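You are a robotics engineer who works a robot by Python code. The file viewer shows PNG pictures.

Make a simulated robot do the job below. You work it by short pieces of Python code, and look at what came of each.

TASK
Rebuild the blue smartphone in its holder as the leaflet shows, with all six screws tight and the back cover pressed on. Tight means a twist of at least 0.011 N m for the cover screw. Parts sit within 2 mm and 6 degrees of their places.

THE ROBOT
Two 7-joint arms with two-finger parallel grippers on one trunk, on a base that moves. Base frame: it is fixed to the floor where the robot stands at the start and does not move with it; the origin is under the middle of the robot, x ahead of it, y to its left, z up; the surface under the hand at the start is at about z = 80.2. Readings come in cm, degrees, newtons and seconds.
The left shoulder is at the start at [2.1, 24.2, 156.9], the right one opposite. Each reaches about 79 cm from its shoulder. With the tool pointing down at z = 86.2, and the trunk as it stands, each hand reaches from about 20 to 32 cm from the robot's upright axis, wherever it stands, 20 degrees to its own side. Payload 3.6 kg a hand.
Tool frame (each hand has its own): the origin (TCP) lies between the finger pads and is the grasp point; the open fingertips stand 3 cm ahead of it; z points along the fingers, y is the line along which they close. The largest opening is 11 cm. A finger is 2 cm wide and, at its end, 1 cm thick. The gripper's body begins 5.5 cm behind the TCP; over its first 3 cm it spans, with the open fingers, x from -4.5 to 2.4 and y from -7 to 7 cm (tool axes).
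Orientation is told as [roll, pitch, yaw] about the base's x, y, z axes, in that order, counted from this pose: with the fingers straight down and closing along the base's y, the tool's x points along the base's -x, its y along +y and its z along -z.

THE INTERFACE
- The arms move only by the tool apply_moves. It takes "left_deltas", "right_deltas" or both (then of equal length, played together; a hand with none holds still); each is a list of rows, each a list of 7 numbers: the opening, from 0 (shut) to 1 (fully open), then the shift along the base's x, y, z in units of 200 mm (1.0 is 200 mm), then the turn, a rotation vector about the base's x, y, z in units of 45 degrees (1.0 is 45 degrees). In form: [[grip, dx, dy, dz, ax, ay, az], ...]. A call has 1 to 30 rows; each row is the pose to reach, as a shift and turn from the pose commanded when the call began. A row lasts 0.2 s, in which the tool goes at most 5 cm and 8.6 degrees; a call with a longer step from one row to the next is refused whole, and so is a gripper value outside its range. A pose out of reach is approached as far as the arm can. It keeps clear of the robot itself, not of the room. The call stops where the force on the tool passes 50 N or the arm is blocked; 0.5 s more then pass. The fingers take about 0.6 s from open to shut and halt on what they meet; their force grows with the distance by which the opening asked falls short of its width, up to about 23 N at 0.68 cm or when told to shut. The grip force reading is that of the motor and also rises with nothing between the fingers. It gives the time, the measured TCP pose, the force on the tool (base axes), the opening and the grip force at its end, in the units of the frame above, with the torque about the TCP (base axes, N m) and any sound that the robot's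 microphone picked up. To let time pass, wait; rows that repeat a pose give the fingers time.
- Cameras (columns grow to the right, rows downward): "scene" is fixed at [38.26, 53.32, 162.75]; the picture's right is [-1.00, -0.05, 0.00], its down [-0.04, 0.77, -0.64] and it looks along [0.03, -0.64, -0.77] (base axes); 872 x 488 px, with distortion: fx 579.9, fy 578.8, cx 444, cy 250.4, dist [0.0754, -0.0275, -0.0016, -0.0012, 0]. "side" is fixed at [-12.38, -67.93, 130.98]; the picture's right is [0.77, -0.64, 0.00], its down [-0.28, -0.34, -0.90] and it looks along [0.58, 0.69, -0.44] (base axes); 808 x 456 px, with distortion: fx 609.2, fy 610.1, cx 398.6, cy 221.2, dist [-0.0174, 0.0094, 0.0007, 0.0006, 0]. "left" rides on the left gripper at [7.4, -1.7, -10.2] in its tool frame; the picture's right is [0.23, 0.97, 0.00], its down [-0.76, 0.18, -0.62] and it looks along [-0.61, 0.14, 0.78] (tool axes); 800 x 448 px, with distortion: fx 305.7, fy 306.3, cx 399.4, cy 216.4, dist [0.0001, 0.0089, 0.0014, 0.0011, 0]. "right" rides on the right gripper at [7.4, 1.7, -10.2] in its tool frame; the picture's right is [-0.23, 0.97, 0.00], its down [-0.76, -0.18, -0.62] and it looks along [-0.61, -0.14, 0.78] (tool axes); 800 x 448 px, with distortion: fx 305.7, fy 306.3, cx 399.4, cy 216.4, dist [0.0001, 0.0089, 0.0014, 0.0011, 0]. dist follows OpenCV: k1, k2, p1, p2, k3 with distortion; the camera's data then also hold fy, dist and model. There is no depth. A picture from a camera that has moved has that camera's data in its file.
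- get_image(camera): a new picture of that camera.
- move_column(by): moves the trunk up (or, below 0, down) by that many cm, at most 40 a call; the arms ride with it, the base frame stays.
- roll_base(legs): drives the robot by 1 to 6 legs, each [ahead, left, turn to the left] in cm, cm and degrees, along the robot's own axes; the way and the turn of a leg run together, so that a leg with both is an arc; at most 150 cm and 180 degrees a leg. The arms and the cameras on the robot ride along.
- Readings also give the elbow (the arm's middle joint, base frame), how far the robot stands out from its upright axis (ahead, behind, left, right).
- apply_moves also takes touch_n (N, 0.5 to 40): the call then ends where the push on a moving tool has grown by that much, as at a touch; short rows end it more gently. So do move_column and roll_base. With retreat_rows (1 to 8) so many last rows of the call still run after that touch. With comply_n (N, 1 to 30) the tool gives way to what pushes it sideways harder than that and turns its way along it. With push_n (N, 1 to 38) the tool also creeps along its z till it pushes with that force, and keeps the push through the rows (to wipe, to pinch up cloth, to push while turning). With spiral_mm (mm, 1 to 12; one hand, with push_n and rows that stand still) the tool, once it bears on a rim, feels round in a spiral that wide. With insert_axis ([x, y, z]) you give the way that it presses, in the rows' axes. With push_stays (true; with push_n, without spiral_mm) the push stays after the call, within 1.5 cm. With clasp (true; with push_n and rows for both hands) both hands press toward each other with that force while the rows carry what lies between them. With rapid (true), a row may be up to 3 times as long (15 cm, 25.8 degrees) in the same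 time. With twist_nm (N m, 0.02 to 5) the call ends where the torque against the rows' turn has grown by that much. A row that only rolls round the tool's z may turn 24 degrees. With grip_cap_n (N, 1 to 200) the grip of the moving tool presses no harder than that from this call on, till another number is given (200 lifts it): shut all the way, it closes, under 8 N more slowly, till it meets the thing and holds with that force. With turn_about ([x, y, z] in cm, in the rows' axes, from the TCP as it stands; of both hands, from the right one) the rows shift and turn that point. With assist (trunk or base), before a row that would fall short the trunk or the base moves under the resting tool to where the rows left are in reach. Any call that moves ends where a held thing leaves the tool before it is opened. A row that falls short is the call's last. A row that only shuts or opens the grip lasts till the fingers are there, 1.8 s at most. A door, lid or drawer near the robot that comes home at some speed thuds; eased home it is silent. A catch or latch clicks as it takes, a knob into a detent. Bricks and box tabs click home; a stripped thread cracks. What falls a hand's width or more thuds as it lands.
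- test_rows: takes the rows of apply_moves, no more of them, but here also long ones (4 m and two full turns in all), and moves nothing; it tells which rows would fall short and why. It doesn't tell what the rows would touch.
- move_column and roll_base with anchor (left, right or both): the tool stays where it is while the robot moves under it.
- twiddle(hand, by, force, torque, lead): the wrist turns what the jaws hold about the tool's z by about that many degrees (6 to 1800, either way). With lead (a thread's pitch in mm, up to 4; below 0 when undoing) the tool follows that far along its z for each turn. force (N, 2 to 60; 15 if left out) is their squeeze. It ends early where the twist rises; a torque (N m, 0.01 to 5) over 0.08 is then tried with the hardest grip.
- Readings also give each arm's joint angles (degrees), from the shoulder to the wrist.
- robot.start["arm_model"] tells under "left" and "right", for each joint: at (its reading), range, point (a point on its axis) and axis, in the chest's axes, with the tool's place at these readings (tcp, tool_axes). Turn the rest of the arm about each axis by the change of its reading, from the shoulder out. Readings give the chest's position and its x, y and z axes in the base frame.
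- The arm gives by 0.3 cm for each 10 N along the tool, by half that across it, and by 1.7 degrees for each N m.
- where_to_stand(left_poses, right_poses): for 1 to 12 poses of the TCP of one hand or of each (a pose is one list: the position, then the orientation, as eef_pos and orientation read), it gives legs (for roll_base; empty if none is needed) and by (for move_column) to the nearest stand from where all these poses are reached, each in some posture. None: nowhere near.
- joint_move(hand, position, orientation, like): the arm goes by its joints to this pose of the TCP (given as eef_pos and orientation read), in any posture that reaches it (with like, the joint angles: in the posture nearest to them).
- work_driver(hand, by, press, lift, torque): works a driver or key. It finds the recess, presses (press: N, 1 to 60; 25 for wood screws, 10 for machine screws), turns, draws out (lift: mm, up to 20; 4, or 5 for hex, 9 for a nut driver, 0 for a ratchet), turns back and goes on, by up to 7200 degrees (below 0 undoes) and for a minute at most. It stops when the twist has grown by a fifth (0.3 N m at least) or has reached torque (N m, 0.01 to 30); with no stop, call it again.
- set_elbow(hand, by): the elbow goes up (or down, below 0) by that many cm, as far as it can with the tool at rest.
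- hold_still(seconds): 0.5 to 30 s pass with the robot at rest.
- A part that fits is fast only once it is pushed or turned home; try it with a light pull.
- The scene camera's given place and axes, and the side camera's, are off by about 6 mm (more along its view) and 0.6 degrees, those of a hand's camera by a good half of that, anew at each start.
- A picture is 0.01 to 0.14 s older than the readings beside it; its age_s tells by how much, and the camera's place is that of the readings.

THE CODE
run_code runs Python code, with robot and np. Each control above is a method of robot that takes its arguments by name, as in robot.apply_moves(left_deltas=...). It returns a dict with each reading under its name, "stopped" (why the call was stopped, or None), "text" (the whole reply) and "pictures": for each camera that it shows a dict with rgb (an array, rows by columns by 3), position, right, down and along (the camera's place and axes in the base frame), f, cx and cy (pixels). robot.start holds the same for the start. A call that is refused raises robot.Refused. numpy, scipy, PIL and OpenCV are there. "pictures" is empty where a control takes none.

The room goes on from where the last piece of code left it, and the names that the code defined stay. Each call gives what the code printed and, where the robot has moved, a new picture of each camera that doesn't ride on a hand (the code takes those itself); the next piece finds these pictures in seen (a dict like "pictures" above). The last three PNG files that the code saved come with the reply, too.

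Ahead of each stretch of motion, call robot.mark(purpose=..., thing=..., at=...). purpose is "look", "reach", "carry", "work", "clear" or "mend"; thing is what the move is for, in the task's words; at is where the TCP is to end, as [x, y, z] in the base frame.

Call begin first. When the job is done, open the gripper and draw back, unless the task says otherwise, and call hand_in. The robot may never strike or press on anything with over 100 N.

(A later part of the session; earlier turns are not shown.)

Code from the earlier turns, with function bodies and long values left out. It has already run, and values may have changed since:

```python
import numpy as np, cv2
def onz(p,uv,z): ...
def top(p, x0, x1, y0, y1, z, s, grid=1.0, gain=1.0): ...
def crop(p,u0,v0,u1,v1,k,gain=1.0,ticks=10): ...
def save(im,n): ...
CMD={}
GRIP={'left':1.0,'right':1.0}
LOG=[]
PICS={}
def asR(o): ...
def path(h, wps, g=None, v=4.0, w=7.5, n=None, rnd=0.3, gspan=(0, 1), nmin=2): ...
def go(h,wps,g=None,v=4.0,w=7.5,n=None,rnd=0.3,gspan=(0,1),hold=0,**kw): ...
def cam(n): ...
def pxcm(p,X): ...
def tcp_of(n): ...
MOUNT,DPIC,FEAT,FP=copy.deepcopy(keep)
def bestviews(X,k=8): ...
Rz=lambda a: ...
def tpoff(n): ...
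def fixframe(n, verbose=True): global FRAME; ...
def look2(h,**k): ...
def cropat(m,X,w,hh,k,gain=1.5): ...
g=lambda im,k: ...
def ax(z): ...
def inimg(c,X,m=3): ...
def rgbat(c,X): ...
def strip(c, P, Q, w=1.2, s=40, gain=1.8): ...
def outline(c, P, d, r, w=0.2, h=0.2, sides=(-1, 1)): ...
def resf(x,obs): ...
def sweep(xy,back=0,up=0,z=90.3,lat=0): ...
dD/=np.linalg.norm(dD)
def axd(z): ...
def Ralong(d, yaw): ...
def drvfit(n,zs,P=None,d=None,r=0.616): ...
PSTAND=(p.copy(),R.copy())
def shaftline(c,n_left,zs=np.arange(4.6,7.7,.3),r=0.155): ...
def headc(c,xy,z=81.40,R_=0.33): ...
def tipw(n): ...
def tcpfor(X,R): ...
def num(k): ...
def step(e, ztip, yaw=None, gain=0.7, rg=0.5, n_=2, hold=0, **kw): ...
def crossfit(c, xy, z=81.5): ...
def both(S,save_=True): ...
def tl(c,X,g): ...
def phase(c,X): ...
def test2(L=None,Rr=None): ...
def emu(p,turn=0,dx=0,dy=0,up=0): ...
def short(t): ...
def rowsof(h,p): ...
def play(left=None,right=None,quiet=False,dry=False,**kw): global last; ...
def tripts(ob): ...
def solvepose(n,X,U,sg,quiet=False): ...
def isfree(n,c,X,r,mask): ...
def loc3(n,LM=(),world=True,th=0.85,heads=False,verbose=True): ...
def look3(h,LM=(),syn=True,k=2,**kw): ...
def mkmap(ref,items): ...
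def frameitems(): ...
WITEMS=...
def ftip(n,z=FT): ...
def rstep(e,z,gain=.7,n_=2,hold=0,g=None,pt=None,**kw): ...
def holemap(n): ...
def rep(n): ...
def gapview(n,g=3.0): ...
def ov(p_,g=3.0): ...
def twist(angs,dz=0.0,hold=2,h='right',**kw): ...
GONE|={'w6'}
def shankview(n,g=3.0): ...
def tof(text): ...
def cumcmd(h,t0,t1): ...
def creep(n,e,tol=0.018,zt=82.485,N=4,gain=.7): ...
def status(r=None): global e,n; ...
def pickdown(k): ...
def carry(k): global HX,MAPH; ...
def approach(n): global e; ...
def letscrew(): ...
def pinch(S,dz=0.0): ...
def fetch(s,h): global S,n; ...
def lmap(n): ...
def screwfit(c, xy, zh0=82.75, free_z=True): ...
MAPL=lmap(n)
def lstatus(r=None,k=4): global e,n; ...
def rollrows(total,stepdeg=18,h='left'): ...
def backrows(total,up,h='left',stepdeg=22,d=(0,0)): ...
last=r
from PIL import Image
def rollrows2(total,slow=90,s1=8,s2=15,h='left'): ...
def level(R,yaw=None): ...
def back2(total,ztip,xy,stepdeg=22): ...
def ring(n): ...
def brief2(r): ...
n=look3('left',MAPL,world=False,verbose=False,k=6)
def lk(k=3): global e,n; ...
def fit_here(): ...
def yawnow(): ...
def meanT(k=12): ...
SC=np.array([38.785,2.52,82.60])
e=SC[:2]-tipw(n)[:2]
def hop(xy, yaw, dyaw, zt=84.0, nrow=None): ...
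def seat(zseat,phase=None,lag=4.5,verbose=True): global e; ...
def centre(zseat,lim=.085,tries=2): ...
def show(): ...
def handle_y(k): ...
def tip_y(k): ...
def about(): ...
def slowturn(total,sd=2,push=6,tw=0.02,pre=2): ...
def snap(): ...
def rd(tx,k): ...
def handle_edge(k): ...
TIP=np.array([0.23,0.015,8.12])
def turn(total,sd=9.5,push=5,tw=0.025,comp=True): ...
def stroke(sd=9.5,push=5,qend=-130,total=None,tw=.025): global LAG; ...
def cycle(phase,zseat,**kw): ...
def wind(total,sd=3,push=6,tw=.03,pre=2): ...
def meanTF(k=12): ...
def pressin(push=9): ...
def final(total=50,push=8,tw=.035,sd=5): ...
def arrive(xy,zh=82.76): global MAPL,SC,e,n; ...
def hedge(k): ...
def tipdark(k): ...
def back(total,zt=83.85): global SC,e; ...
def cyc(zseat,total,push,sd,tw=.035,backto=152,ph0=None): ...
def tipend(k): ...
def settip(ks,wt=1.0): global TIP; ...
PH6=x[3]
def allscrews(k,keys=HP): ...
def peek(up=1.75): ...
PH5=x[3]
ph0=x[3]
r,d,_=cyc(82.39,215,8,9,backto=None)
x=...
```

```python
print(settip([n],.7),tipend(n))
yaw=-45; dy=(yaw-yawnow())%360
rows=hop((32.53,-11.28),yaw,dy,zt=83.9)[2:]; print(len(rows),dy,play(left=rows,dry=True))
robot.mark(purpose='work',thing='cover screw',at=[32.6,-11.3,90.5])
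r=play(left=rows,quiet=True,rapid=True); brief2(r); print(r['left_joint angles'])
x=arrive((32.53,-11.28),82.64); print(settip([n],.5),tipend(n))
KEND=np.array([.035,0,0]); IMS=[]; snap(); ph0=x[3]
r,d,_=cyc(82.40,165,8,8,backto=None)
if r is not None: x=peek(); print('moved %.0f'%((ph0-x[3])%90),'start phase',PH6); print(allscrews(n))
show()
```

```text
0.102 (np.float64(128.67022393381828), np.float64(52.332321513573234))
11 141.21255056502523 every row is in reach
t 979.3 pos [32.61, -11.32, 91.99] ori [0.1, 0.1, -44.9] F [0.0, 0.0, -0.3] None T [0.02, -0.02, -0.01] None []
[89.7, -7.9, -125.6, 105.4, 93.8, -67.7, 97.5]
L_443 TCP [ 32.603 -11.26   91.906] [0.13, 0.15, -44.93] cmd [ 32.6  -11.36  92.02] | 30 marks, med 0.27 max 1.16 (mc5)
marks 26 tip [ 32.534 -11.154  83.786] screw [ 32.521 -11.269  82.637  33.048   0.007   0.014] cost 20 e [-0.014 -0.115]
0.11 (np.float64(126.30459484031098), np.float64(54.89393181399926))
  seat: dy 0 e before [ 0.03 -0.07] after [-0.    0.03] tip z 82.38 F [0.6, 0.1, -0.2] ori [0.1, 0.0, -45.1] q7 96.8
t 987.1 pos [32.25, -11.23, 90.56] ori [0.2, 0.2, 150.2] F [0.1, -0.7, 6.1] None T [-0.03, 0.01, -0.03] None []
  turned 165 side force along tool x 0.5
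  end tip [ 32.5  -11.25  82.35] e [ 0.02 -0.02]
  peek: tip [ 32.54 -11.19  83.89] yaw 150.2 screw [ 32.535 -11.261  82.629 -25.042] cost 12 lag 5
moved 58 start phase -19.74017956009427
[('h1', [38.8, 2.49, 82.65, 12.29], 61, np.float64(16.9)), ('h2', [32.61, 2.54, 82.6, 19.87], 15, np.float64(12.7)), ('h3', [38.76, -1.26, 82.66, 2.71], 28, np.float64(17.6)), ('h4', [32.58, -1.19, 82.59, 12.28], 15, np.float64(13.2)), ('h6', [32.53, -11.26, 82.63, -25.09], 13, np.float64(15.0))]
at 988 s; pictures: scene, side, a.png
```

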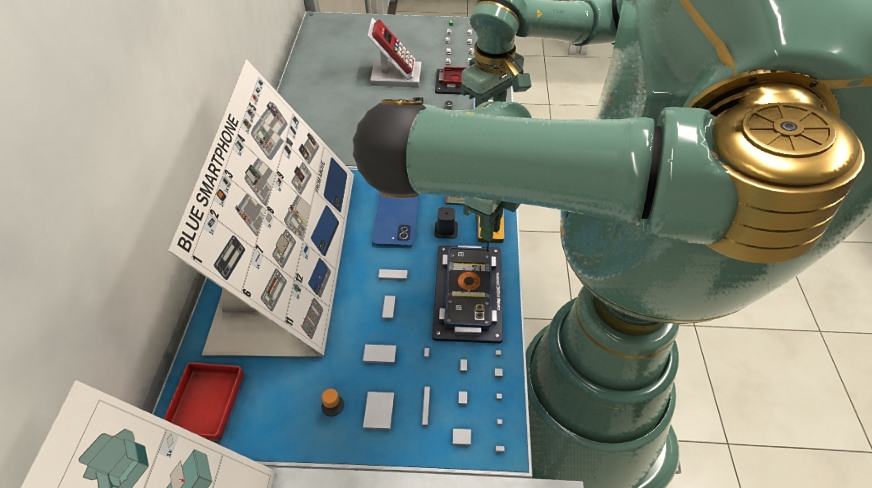

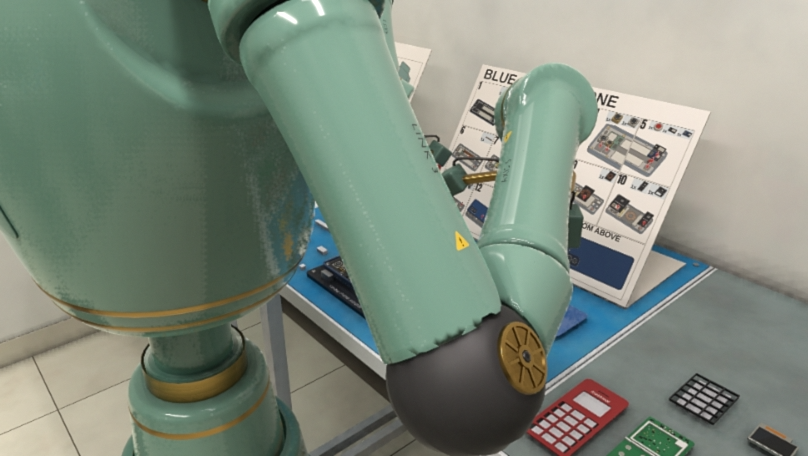

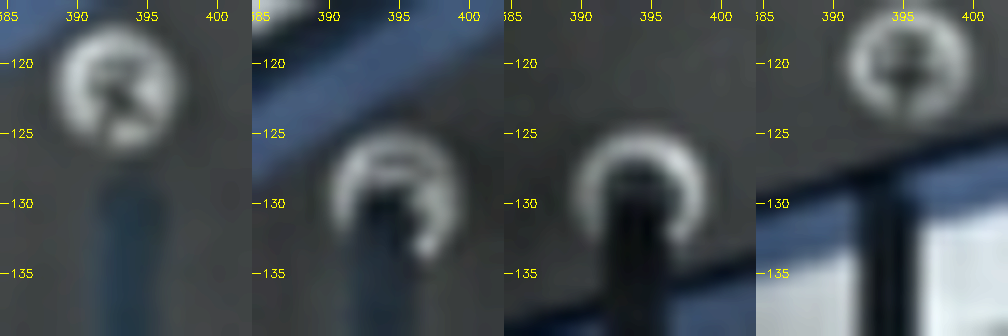

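```python
IMS=[]; ph0=x[3]; SC[:2]=x[:2]
seat(82.39,None)
if centre(82.39)<.11:
    r,d=final(52); x=peek(); print('moved %.0f'%((ph0-x[3]+20)%90-20)); print(allscrews(n))
show()
```

```text
seat: dy 0 e before [ 0.1  -0.03] after [0.01 0.03] tip z 82.38 F [0.0, 0.6, 1.1] ori [0.0, -0.1, 150.4] q7 -67.7
t 993.8 pos [32.57, -11.22, 90.51] ori [0.1, 0.0, 98.1] F [-0.2, 2.2, 7.0] None T [0.05, 0.01, 0.0] None []
  turned 52.2 tip [ 32.52 -11.27  82.37] e [0.01 0.01] []
  peek: tip [ 32.58 -11.27  83.92] yaw 98.1 screw [ 32.529 -11.299  82.597 -20.033] cost 11 lag 62
moved -5
[('h1', [38.81, 2.46, 82.62, 26.33], 10, np.float64(9.8)), ('h3', [38.76, -1.28, 82.66, 13.84], 16, np.float64(11.1)), ('h5', [38.72, -11.3, 82.63, 2.25], 22, np.float64(16.7)), ('h6', [32.53, -11.3, 82.6, -20.03], 11, np.float64(14.9))]
at 995 s; pictures: scene, side, a.png
```

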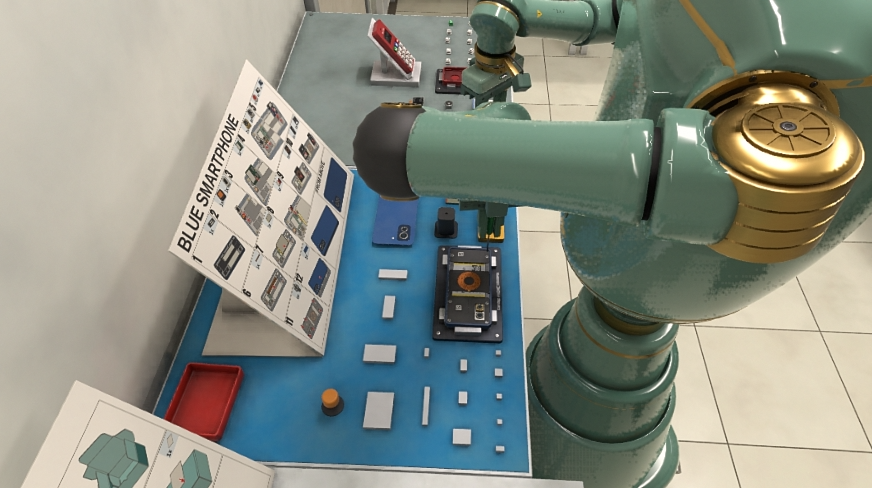

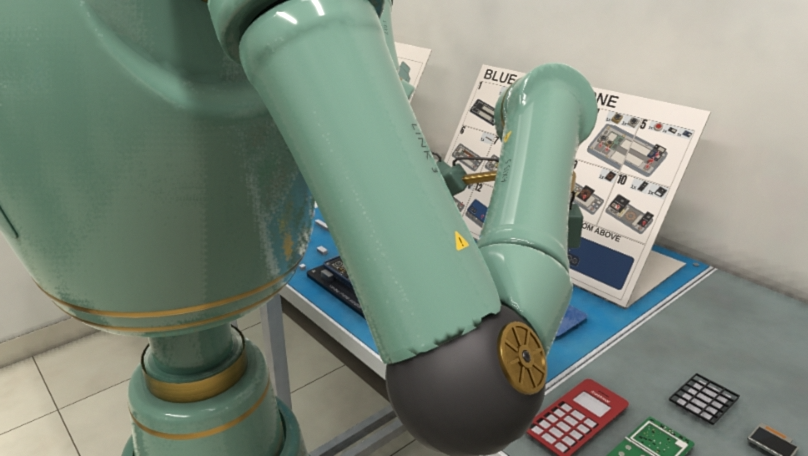

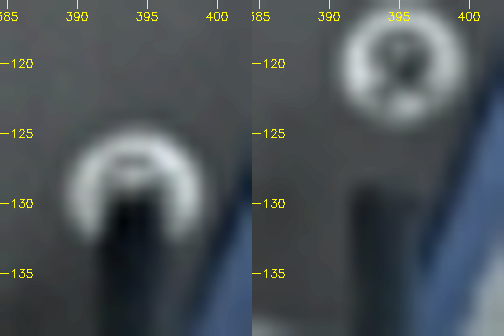

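```python
IMS=[]; SC[:2]=x[:2]; print(settip([n],.5))
seat(82.38,None)
if centre(82.38)<.11:
    r=pressin(8)
    r,d=wind(20,sd=4,push=8,tw=.02,pre=0); t=lk(2); snap(); print(t.round(2),e.round(2))
show()
```

```text
0.093
  seat: dy 0 e before [0.02 0.04] after [ 0.08 -0.05] tip z 82.43 F [-1.4, 0.5, 0.0] ori [0.1, -0.1, 98.0] q7 -119.7
  nudge -> e [ 0.05 -0.03] z 82.43 [0.3, 0.1, 0.9]
t 998.1 pos [32.47, -11.26, 90.54] ori [0.4, -0.2, 98.2] F [-1.7, 0.0, 6.8] [-1.4, 1.27, 7.45] T [0.13, 0.16, 0.02] None []
  pressed: tip [ 32.48 -11.25  82.39] e [ 0.05 -0.05]
t 999.1 pos [32.61, -11.33, 90.42] ori [0.1, -0.4, 94.5] F [-0.2, 1.1, 0.2] None T [-0.03, -0.02, -0.01] stopped in row 3 (left hand): the torque grew by the amount asked; the commanded pose is now the measured one []
  turned 3.6 []
[ 32.56 -11.24  82.35] [-0.04 -0.06]
at 999 s; pictures: scene, side, a.png
```

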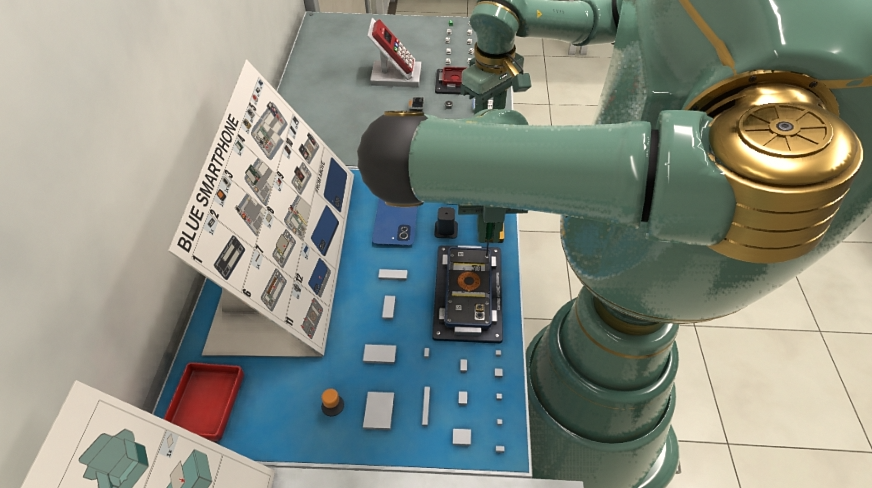

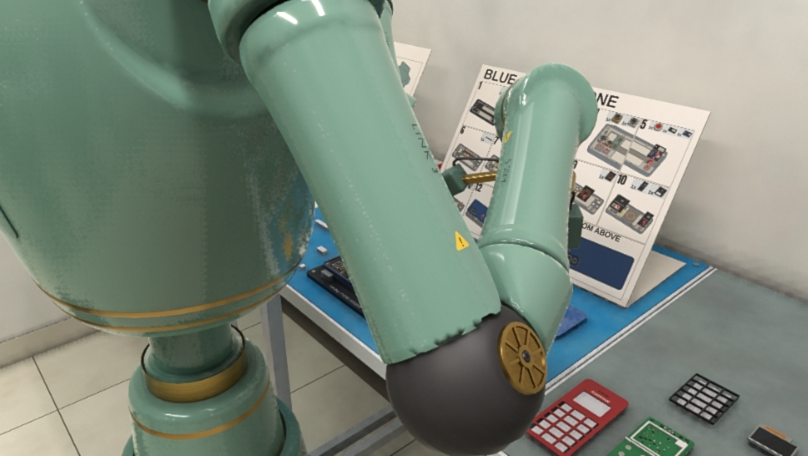

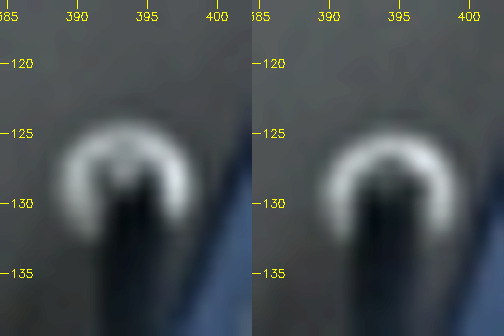

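```python
print(PSTAND, dD)
for a in LOG:
    tx=a[2]; g=rd(tx,'left_finger_gap'); p=rd(tx,'left_eef_pos')
    if p is not None and np.hypot(p[0]-40.3,p[1]+19.2)<1.5: print(rd(tx,'time_s'),p,rd(tx,'left_orientation'),g,rd(tx,'left_joint angles'))
print([k for k in FEAT if 'st' in k], [a for a in WITEMS if 'st' in a[0]])
```

```text
(array([ 40.35407279, -19.18980905,  88.53528277]), array([[-0.99975698, -0.00159004, -0.02198764],
       [-0.00115443,  0.99980309, -0.01981029],
       [ 0.02201481, -0.0197801 , -0.99956195]])) [0.01922682 0.01879578 0.99963846]
236.5 [ 40.41 -19.13  88.49] [-1.2  1.1  0. ] 3.02 [ 63.   -1.4 -97.9  79.5  89.3 -92.3 125.5]
237.6 [ 40.41 -19.34  88.45] [-1.2  1.1  0.1] 1.89 [ 63.   -1.7 -97.8  78.9  89.4 -92.3 125.1]
238.8 [ 40.31 -19.22  88.49] [-1.1  1.3  0.2] 1.26 [ 63.1  -1.5 -97.7  79.1  89.5 -92.3 125.2]
[] [('sthole', [40.22, -19.28, 84.78], 0.45)]
at 999 s; pictures: none, as the robot has not moved
```

```python
def tostand(zt=86.0,xy=(40.22,-19.3)):
    p,R=CMD['left']; t=p+R@TIP; y0=yawnow(); R1=asR(y0); dy=(0-y0)%360; N=16
    w=np.ones(N); w[0]=w[-1]=.3; w[1]=w[-2]=.7; f=np.cumsum(w)/w.sum()
    rows=[(p+[0,0,.6],R,0.0),(tcpfor(np.r_[t[:2],t[2]+1.6],R1),R1,0.0)]
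    for u in f:
        Rn=Rz(dy*u)@R1; s=u*u*(3-2*u); z=t[2]+1.6+(zt+.5-t[2]-1.6)*min(1,np.sin(min(1,u*2)*np.pi/2))-.5*max(0,(u-.8)/.2)
        rows.append((tcpfor(np.r_[t[:2]*(1-s)+s*np.array(xy),z],Rn),Rn,0.0))
    return rows
rows=tostand(); print([ (p+R@TIP).round(1).tolist() for p,R,g in rows]); print(play(left=rows,dry=True))
robot.mark(purpose='carry',thing='screwdriver',at=[40.3,-19.3,88.6])
r=play(left=rows,rapid=True)
n=look3('left',MAPL,world=True,k=8); print(tipw(n).round(3),settip([n],.5),tipend(n))
save(crop(PICS[n],360,85,430,170,11,3.0,10),'a.png')
```

```text
[[32.6, -11.2, 83.0], [32.6, -11.2, 84.0], [32.6, -11.2, 84.1], [32.7, -11.4, 84.5], [33.0, -11.7, 85.1], [33.5, -12.2, 85.5], [34.1, -12.8, 85.9], [34.8, -13.6, 86.2], [35.6, -14.4, 86.4], [36.4, -15.3, 86.5], [37.2, -16.1, 86.5], [38.0, -16.9, 86.5], [38.7, -17.7, 86.5], [39.3, -18.3, 86.5], [39.8, -18.9, 86.4], [40.1, -19.2, 86.2], [40.2, -19.3, 86.1], [40.2, -19.3, 86.0]]
every row is in reach
  left t 1003.1 pos [40.3, -19.4, 94.22] ori [0.0, 0.2, -0.3] F [-0.1, 0.3, -0.3] gap 1.27 gF 23.0 q [86, -14, -117, 78, 109, -75, 121]
  >> left joints allow a turn about the tool's z of: [290.0, -60.0]
L_457 TCP [ 40.269 -19.358  94.136] [0.03, 0.21, -0.25] cmd [ 40.31 -19.31  94.12] | 23 marks, med 0.31 max 1.29 (baty)
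[ 40.145 -19.345  86.016] 0.109 (np.float64(127.15051945097444), np.float64(15.130795492049392))
at 1003 s; pictures: scene, side, a.png
```

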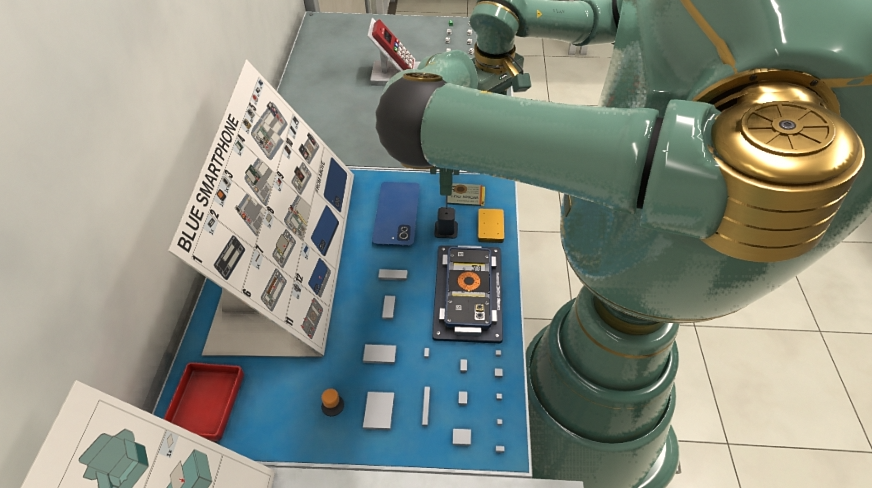

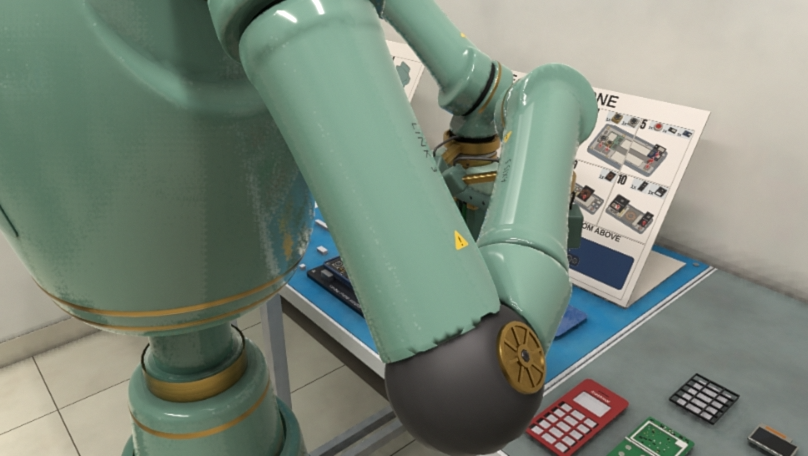

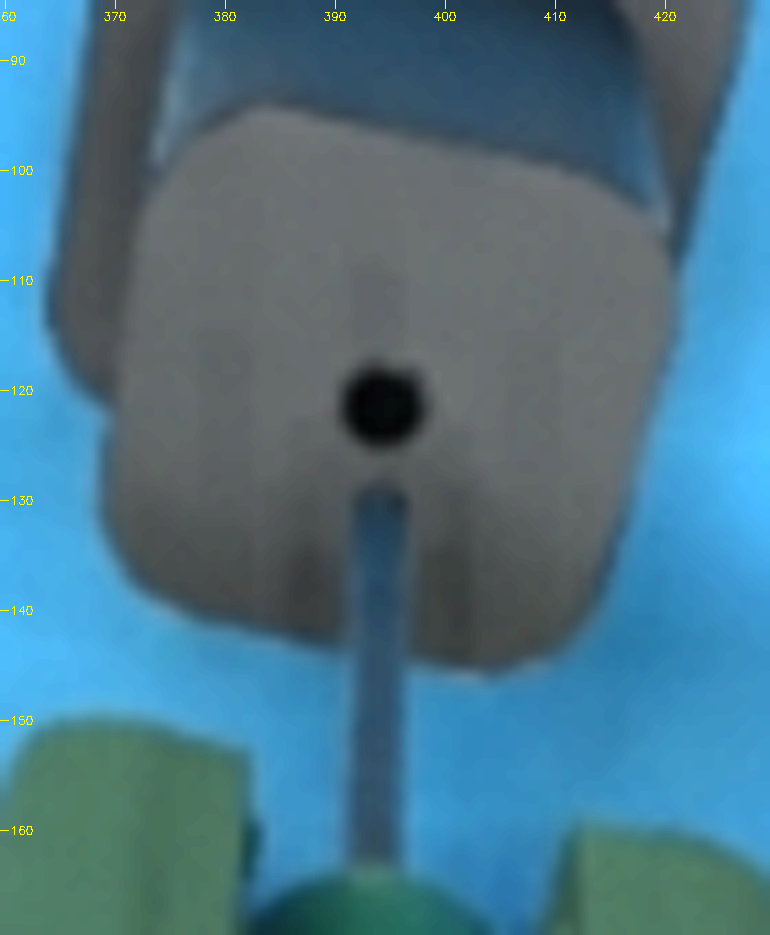

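```python
def darkblob(k,uv,w=6):
    u0,v0=int(round(uv[0])),int(round(uv[1])); I=PICS[k]['rgb'][v0-w:v0+w+1,u0-w:u0+w+1].astype(float).mean(-1)
    bg=np.median(np.r_[I[0],I[:,0],I[:,-1]]); f=np.clip((bg*.8-I)/(bg*.8-I.min()),0,1); V,U=np.mgrid[-w:w+1,-w:w+1]; f=f*(U*U+V*V<=(w-.5)**2)
    return np.array([u0+(f*U).sum()/f.sum(),v0+(f*V).sum()/f.sum()]),2*np.sqrt(f.sum()/np.pi)
uv,dpx=darkblob(n,(394.4,121.3)); H=onz(cam(n),uv,84.75); print(uv,dpx/pxcm(cam(n),H),H)
MAPL=mkmap(n,[a for a in WITEMS+frameitems() if a[0] not in GONE and a[0]!='sthole' and not a[0].startswith('s')]); print(len(MAPL))
SC=H.copy(); t=tipw(n); e=SC[:2]-t[:2]; print(e)
r=step(e,85.15,gain=.8,rg=.5,n_=3); t=lk(4); print(t.round(3),e.round(3))
save(crop(PICS[n],380,112,410,145,20,3.0,5),'a.png')
```

```text
[394.27840446 121.61783093] 0.45733874008176506 [ 40.1406869  -19.34968002  84.75      ]
23
[ 0.01185193 -0.00478017]
  left t 1003.9 pos [40.38, -19.43, 93.2] ori [0.1, 0.2, -0.4] F [-0.7, -0.1, 0.5] gap 1.27 gF 22.4 q [85, -15, -118, 77, 108, -75, 120]
  >> left joints allow a turn about the tool's z of: [290.0, -60.0]
[ 40.184 -19.34   85.152] [-0.043 -0.01 ]
at 1004 s; pictures: scene, side, a.png
```

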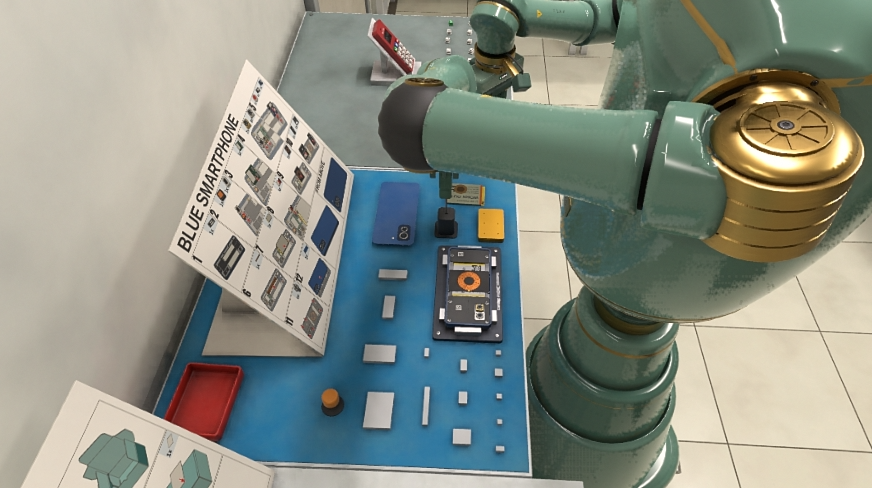

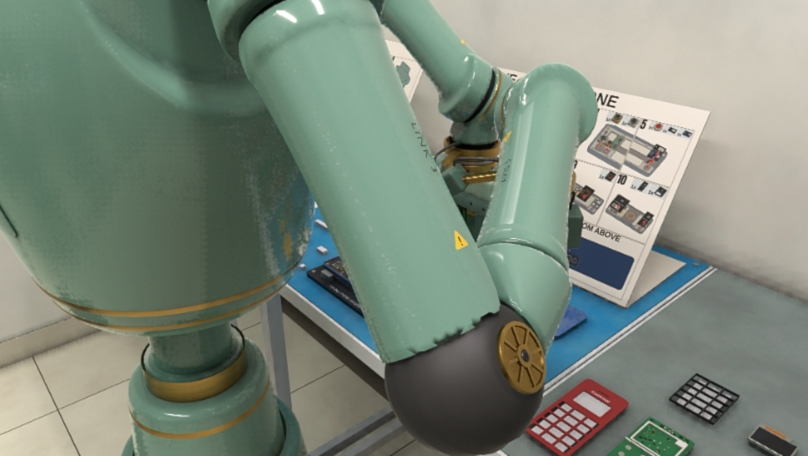

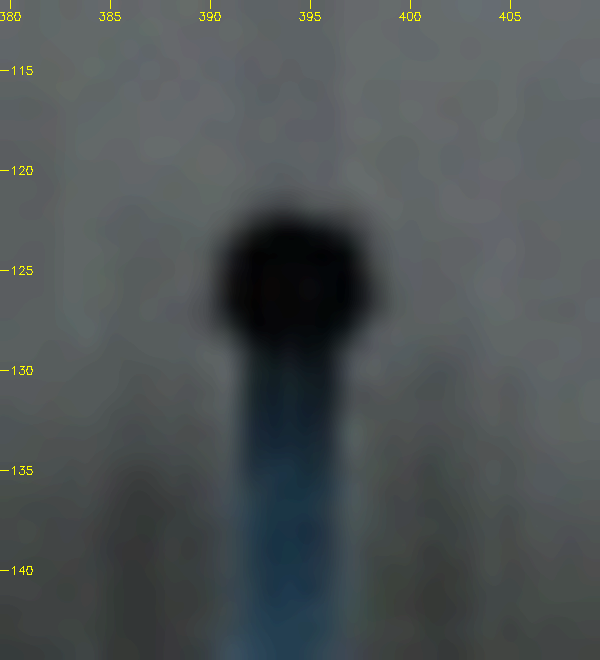

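```python
p,R=CMD['left']; t=p+R@TIP; q=p+np.r_[.7*e,0]
zs=[-.2,-.45,-.7,-1.0,-1.4,-1.9,-2.4,-2.9,-3.4,-3.85,-4.2,-4.45,-4.6,-4.7]
rows=[(q+[0,0,z],R,0.0) for z in zs]
r=play(left=rows,touch_n=3); t=lk(3); print(t.round(3),tcp_of(n)[0].round(2))
save(crop(PICS[n],360,120,430,200,10,3.0,10),'a.png')
```

```text
left t 1006.9 pos [40.32, -19.44, 88.62] ori [0.1, 0.2, -0.4] F [0.0, 0.0, -0.3] gap 1.27 gF 22.9 q [76, -15, -118, 70, 102, -75, 117]
  >> left joints allow a turn about the tool's z of: [290.0, -60.0]
[ 40.113 -19.343  80.475] [ 40.26 -19.36  88.59]
at 1007 s; pictures: scene, side, a.png
```

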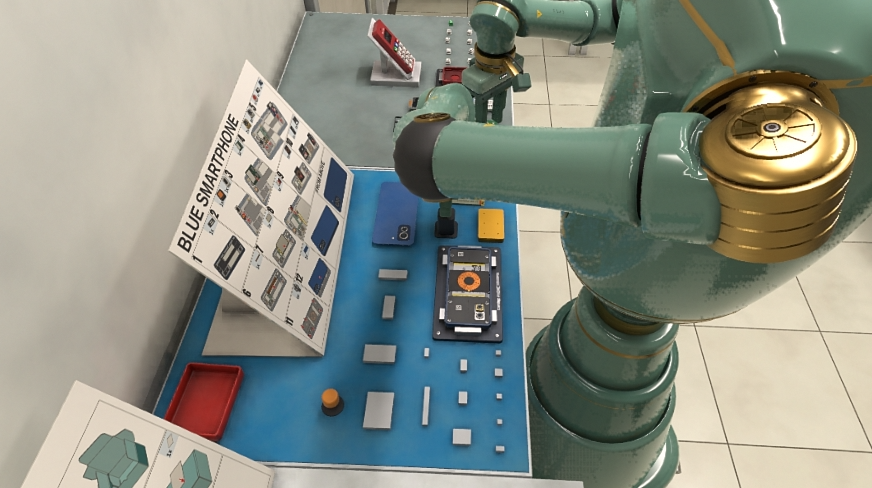

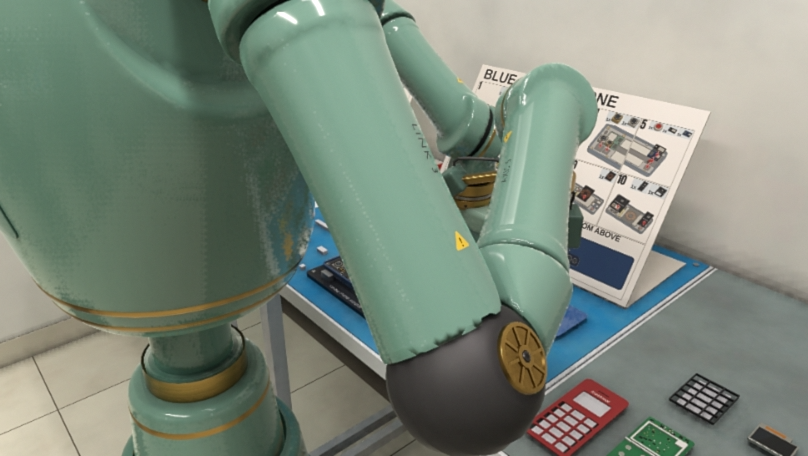

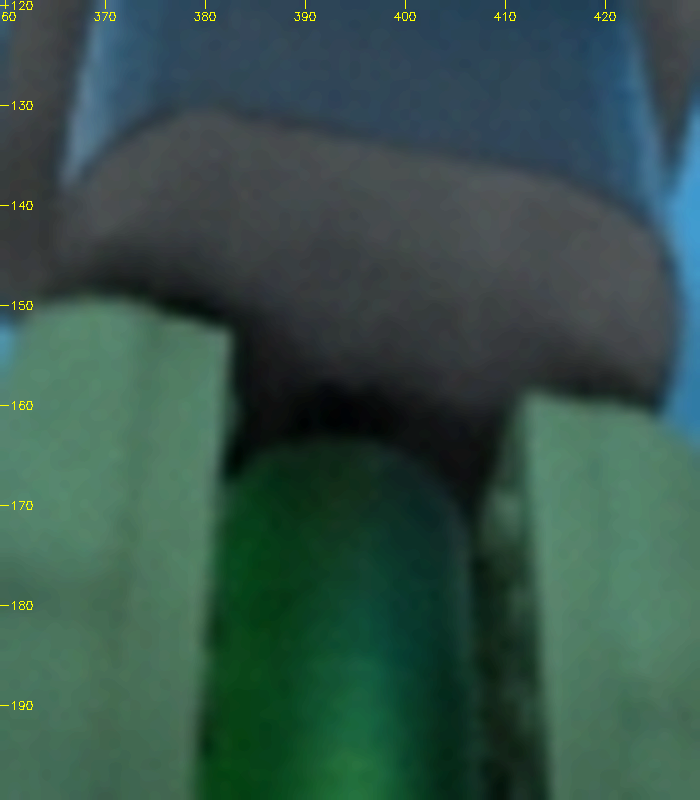

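```python
bv=bestviews(np.array([49.8,-23,80.95]),k=14); print(bv)
print({k:(np.round(v['X'],2).tolist(),v['ref']) for k,v in FEAT.items() if k in('flash','lens')})
```

```text
[(25.2, 'L_19'), (16.7, 'L_112'), (14.9, 'L_431'), (14.8, 'L_440'), (14.8, 'L_436'), (14.8, 'L_435'), (14.8, 'L_427'), (14.7, 'L_423'), (14.6, 'L_434'), (14.6, 'L_430'), (14.6, 'L_422'), (14.5, 'L_439'), (14.5, 'L_426'), (14.4, 'L_419')]
{'flash': ([49.93, -16.05, 80.98], 'L2'), 'lens': ([48.01, -16.64, 81.11], 'L2')}
at 1007 s; pictures: none, as the robot has not moved
```

```python
def T(k,z=80.95,s=36,g=1.8): return np.array(top(cam(k),44,56,-33,-13,z,s,gain=g))
save(np.hstack([T(k) for k in('L_19','L_112','L_440','L_431')]),'a.png')
for k in('L_19','L_112','L_440','L_431'): print(k,cam(k)['position'].round(1))
im=np.clip(PICS['L_440']['rgb'].astype(float)*1.8,0,255).astype(np.uint8); Image.fromarray(im).resize((1600,896),Image.LANCZOS).save('b.png')
```

```text
L_19 [49.3 -8.9 98.4]
L_112 [56.6  0.1 94.6]
L_440 [ 32.7 -16.2 100.7]
L_431 [ 32.8 -16.4 100.7]
at 1007 s; pictures: b.png
```

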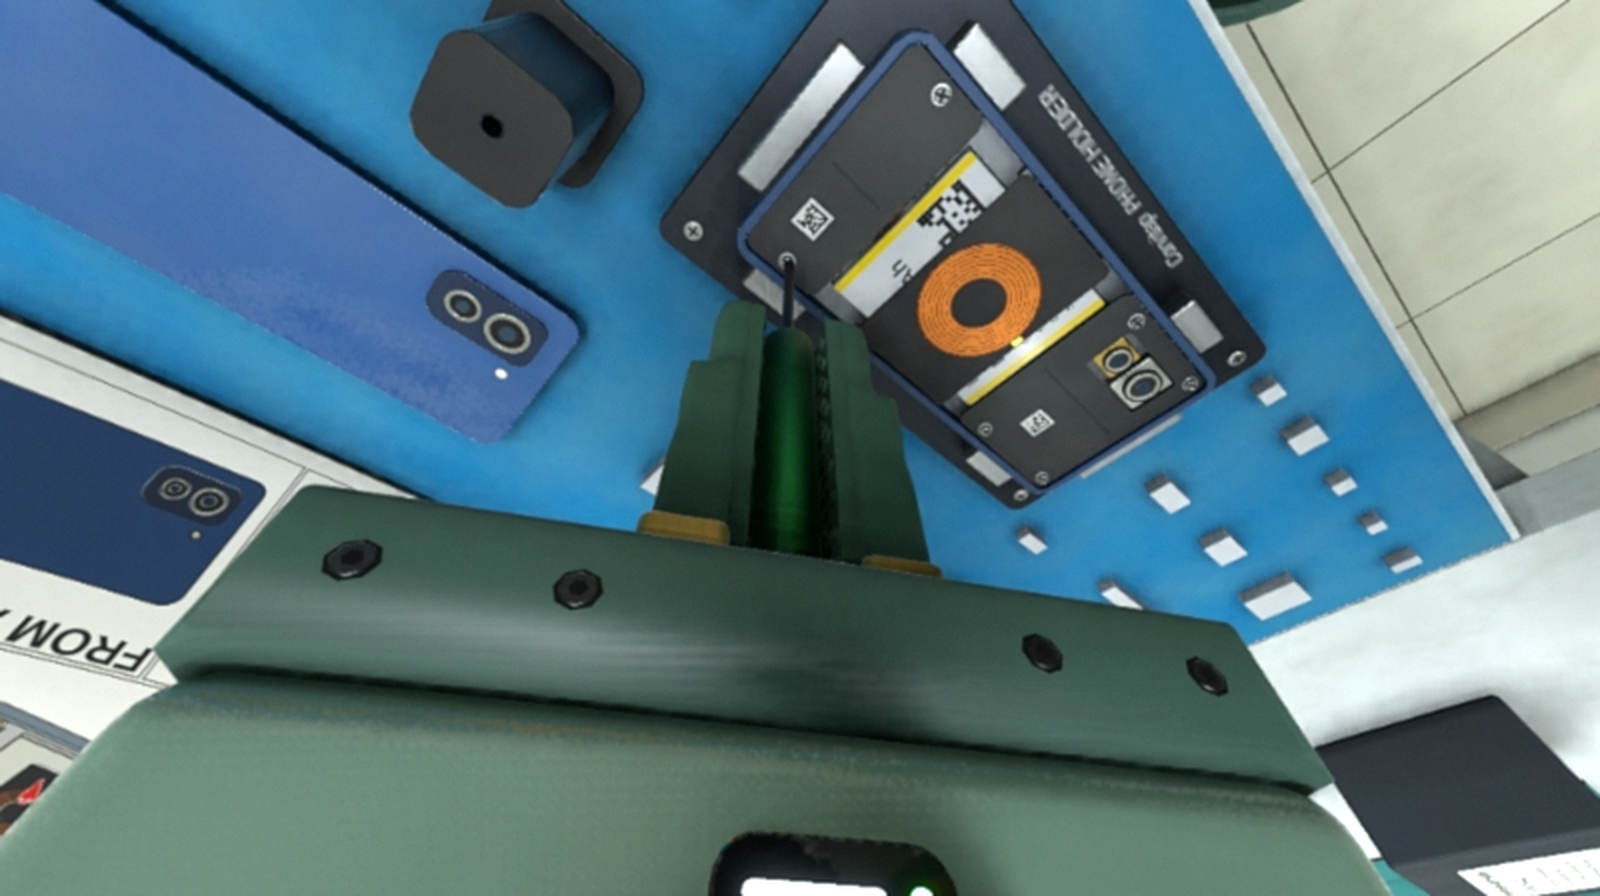

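View /workdir/runs/start0/a.png

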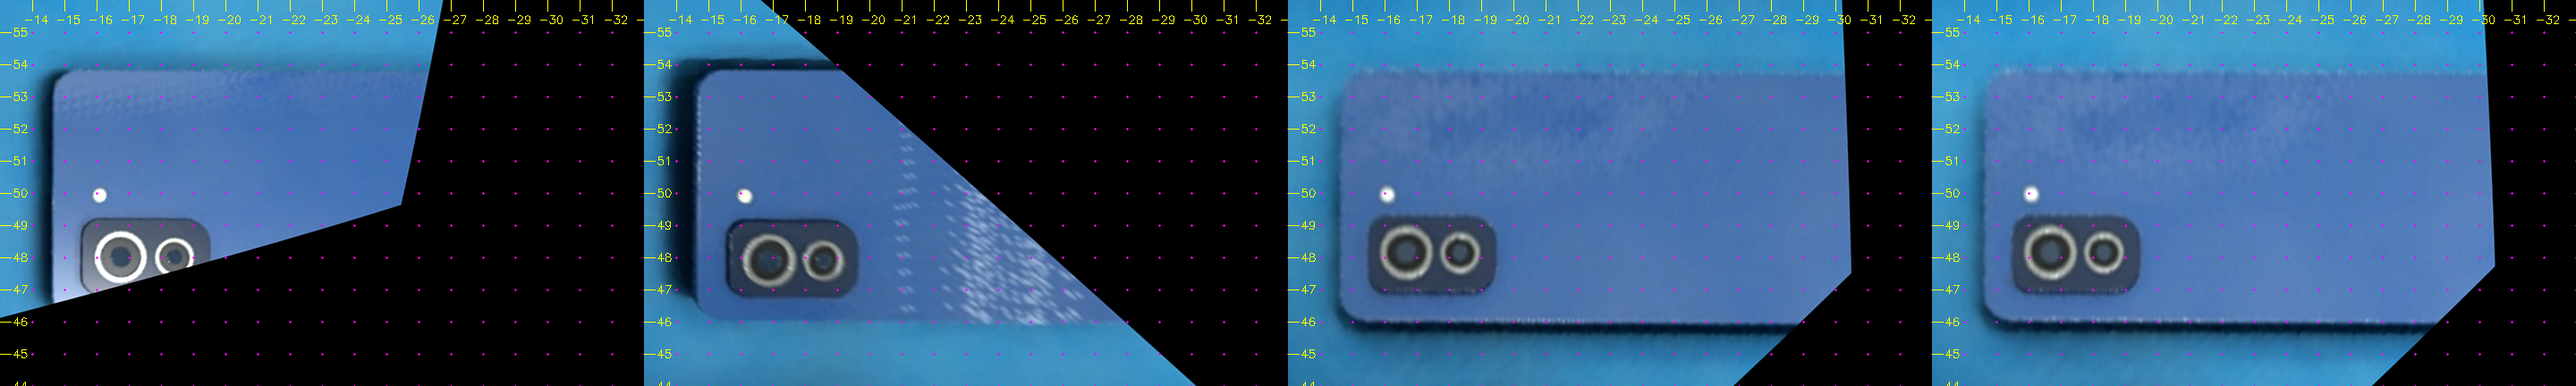

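```python
a=np.array(cropat('L_112',np.array([53,-14.7,80.9]),30,22,14,4.0)); b=np.array(cropat('L_19',np.array([52.8,-14.7,80.9]),30,22,14,4.0))
print(a.shape,b.shape)
save(np.hstack([a,b]),'a.png')
# leaflet, last panels, from the sharpest stored views
print([ (k,cam(k)['position'].round(0).tolist()) for k in PICS if k.startswith('R')][:60])
```

```text
(616, 840, 3) (616, 840, 3)
[('R1', [30.0, -39.0, 110.0]), ('R2', [30.0, -39.0, 99.0]), ('R_11', [22.0, -31.0, 96.0]), ('R_12', [22.0, -34.0, 94.0]), ('R_13', [22.0, -34.0, 94.0]), ('R_14', [35.0, -7.0, 98.0]), ('R_15', [36.0, -6.0, 96.0]), ('R_16', [36.0, -6.0, 96.0]), ('R_17', [36.0, -6.0, 96.0]), ('R_18', [36.0, -6.0, 96.0]), ('R7', [25.0, -36.0, 101.0]), ('R_133', [25.0, -36.0, 108.0]), ('R_135', [25.0, -36.0, 108.0]), ('R_137', [25.0, -36.0, 108.0]), ('R_139', [25.0, -36.0, 108.0]), ('R_141', [25.0, -36.0, 108.0]), ('R_143', [25.0, -36.0, 108.0]), ('R_145', [25.0, -36.0, 108.0]), ('R_147', [25.0, -36.0, 108.0]), ('R_149', [25.0, -36.0, 108.0]), ('R_151', [25.0, -36.0, 108.0]), ('R_153', [25.0, -36.0, 108.0]), ('R_154', [29.0, -13.0, 99.0]), ('R_155', [29.0, -12.0, 95.0]), ('R_156', [29.0, -12.0, 95.0]), ('R_157', [29.0, -12.0, 95.0]), ('R_158', [29.0, -11.0, 95.0]), ('R_159', [29.0, -11.0, 95.0]), ('R_160', [29.0, -5.0, 99.0]), ('R_161', [29.0, -5.0, 96.0]), ('R_162', [29.0, -5.0, 96.0]), ('R_163', [29.0, -5.0, 96.0]), ('R_164', [39.0, -7.0, 96.0]), ('R_165', [39.0, -7.0, 96.0]), ('R_166', [29.0, -6.0, 99.0]), ('R_167', [29.0, -14.0, 95.0]), ('R_168', [29.0, -14.0, 95.0]), ('R_169', [29.0, -14.0, 95.0]), ('R_170', [29.0, -14.0, 95.0]), ('R_171', [29.0, -14.0, 95.0]), ('R_172', [29.0, -14.0, 95.0]), ('R_173', [35.0, -5.0, 99.0]), ('R_174', [35.0, -5.0, 96.0]), ('R_175', [35.0, -5.0, 96.0]), ('R_176', [35.0, -5.0, 96.0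]), ('R_177', [35.0, -5.0, 96.0]), ('R_178', [35.0, -5.0, 96.0]), ('R_179', [35.0, -5.0, 96.0]), ('R_180', [35.0, -5.0, 96.0]), ('R_181', [35.0, -5.0, 96.0]), ('R_182', [35.0, -5.0, 96.0]), ('R_183', [35.0, -5.0, 96.0]), ('R_184', [26.0, -12.0, 95.0]), ('R_185', [26.0, -11.0, 95.0]), ('R_186', [26.0, -11.0, 95.0]), ('R_187', [26.0, -12.0, 95.0]), ('R_188', [26.0, -12.0, 95.0]), ('R_189', [26.0, -12.0, 95.0]), ('R_190', [35.0, 9.0, 99.0]), ('R_191', [35.0, 9.0, 96.0])]
at 1007 s; pictures: a.png
```

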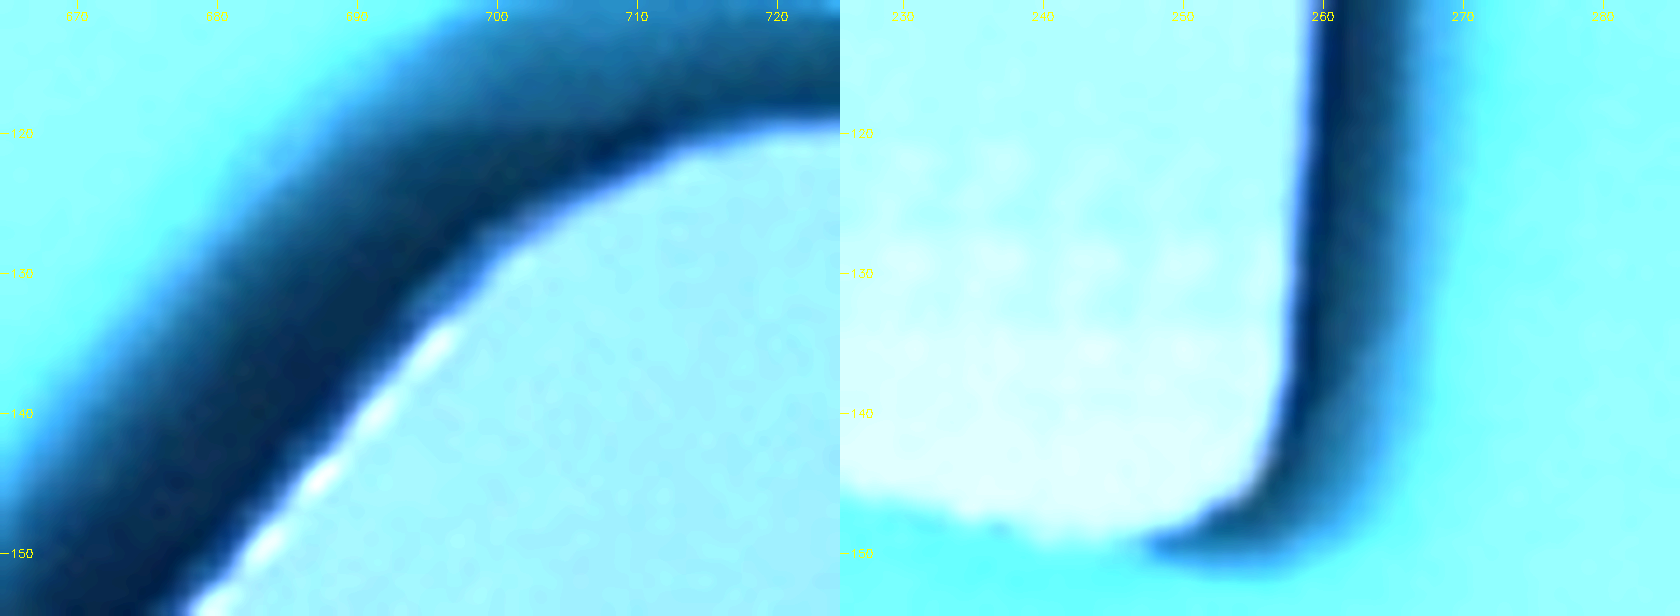

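```python
print(CMD['right'][0],GRIP)
print(play(right=path('right',[((42,-30,94),-70),((49.9,-22.9,88),-90),((49.9,-22.9,83.8),-90),((49.9,-22.9,88),-90),((48,-7,88),-90),((35.65,-4.85,87),-90),((35.65,-4.85,85.4),-90)],g=.85,v=5)[:30],dry=True))
p,R=CMD['left']
robot.mark(purpose='clear',thing='screwdriver',at=[float(p[0]),float(p[1]),98])
rows=[(p+[0,0,-.05],R,.16),(p+[0,0,-.05],R,.3),(p+[0,0,-.05],R,.33)]+[(p+[0,0,z],R,.33) for z in(.6,2,4,6,8,9.2,9.6)]
r=play(left=rows)
n=look3('left',MAPL,world=True,k=2)
save(crop(PICS[n],330,60,460,230,5,2.5,10),'a.png')
```

```text
[ 33. -35.  96.] {'left': 0.0, 'right': 0.3}
right hand would fall short: row 4, 5, 6, 7, 8, 9, 10, 11, 12, 13, 14, 15, 16, 17 (row 4: the arm would meet the other arm; short by 0.8 cm and 2.0 degrees; the last pose is in reach with the trunk moved by -10.0 cm; with assist the robot looks for a place from which the rows are in reach)
  left t 1009.7 pos [40.18, -19.3, 98.2] ori [0.1, 0.2, -0.2] F [-0.4, 0.3, -0.1] gap 3.67 gF 0.0 q [89, -12, -111, 83, 112, -82, 124]
  >> left joints allow a turn about the tool's z of: [300.0, -60.0]
L_460 TCP [ 40.196 -19.269  98.26 ] [0.06, 0.2, -0.4] cmd [ 40.26 -19.36  98.19] | 32 marks, med 0.12 max 1.30 (ped6)
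at 1010 s; pictures: scene, side, a.png
```

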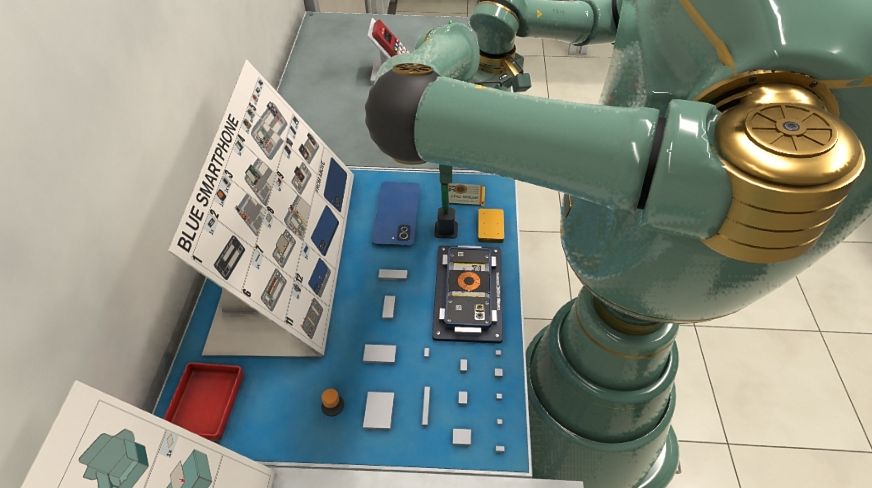

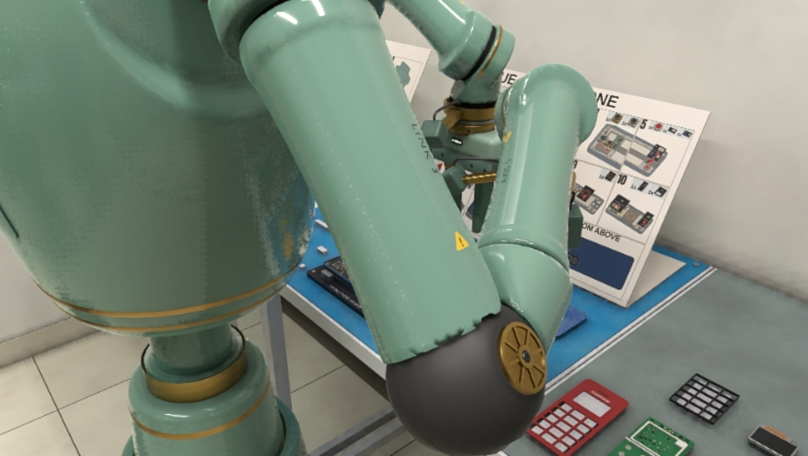

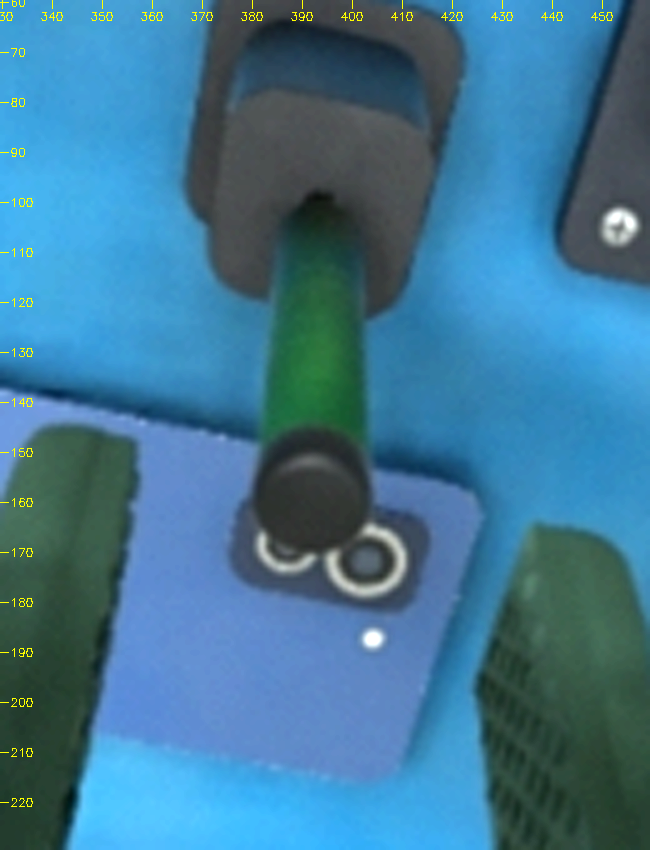

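```python
Lp=path('left',[((39,-10,99.5),0),((33,21,99),0)],g=.33,v=4.2)
Rp=path('right',[((44,-30,95),-72),((49.9,-22.9,88),-90)],g=.85,v=3.2)
print(len(Lp),len(Rp))
hold=[(CMD['right'][0],CMD['right'][1],GRIP['right'])]*3
print(play(left=Lp,right=hold+Rp,dry=True))
rest=[(np.array(p,float),asR(-90),.85) for p in [(49.9,-22.9,83.7),(49.9,-22.9,88),(49,-8,88),(42,-4.85,88),(35.65,-4.85,87),(35.65,-4.85,85.4)]]
print(play(left=Lp,right=hold+Rp+rest,dry=True))
```

```text
13 10
left hand would fall short: row 11, 12, 13 (row 11: joint 4 at its end (1 is at the shoulder); short by 2.3 cm and 0.0 degrees; the last pose is in reach with the trunk moved by 5.0 cm; with assist the robot looks for a place from which the rows are in reach)
left hand would fall short: row 11, 12, 13, 14, 15, 16, 17, 18, 19 (row 11: joint 4 at its end (1 is at the shoulder); short by 2.3 cm and 0.0 degrees; the last pose is in reach with the trunk moved by 5.0 cm; with assist the robot looks for a place from which the rows are in reach)
right hand would fall short: row 16 (row 16: the arm would meet the robot's body; short by 1.3 cm and 0.0 degrees; the last pose is in reach with the trunk moved by -5.0 cm; with assist the robot looks for a place from which the rows are in reach)
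at 1010 s; pictures: scene, side
```

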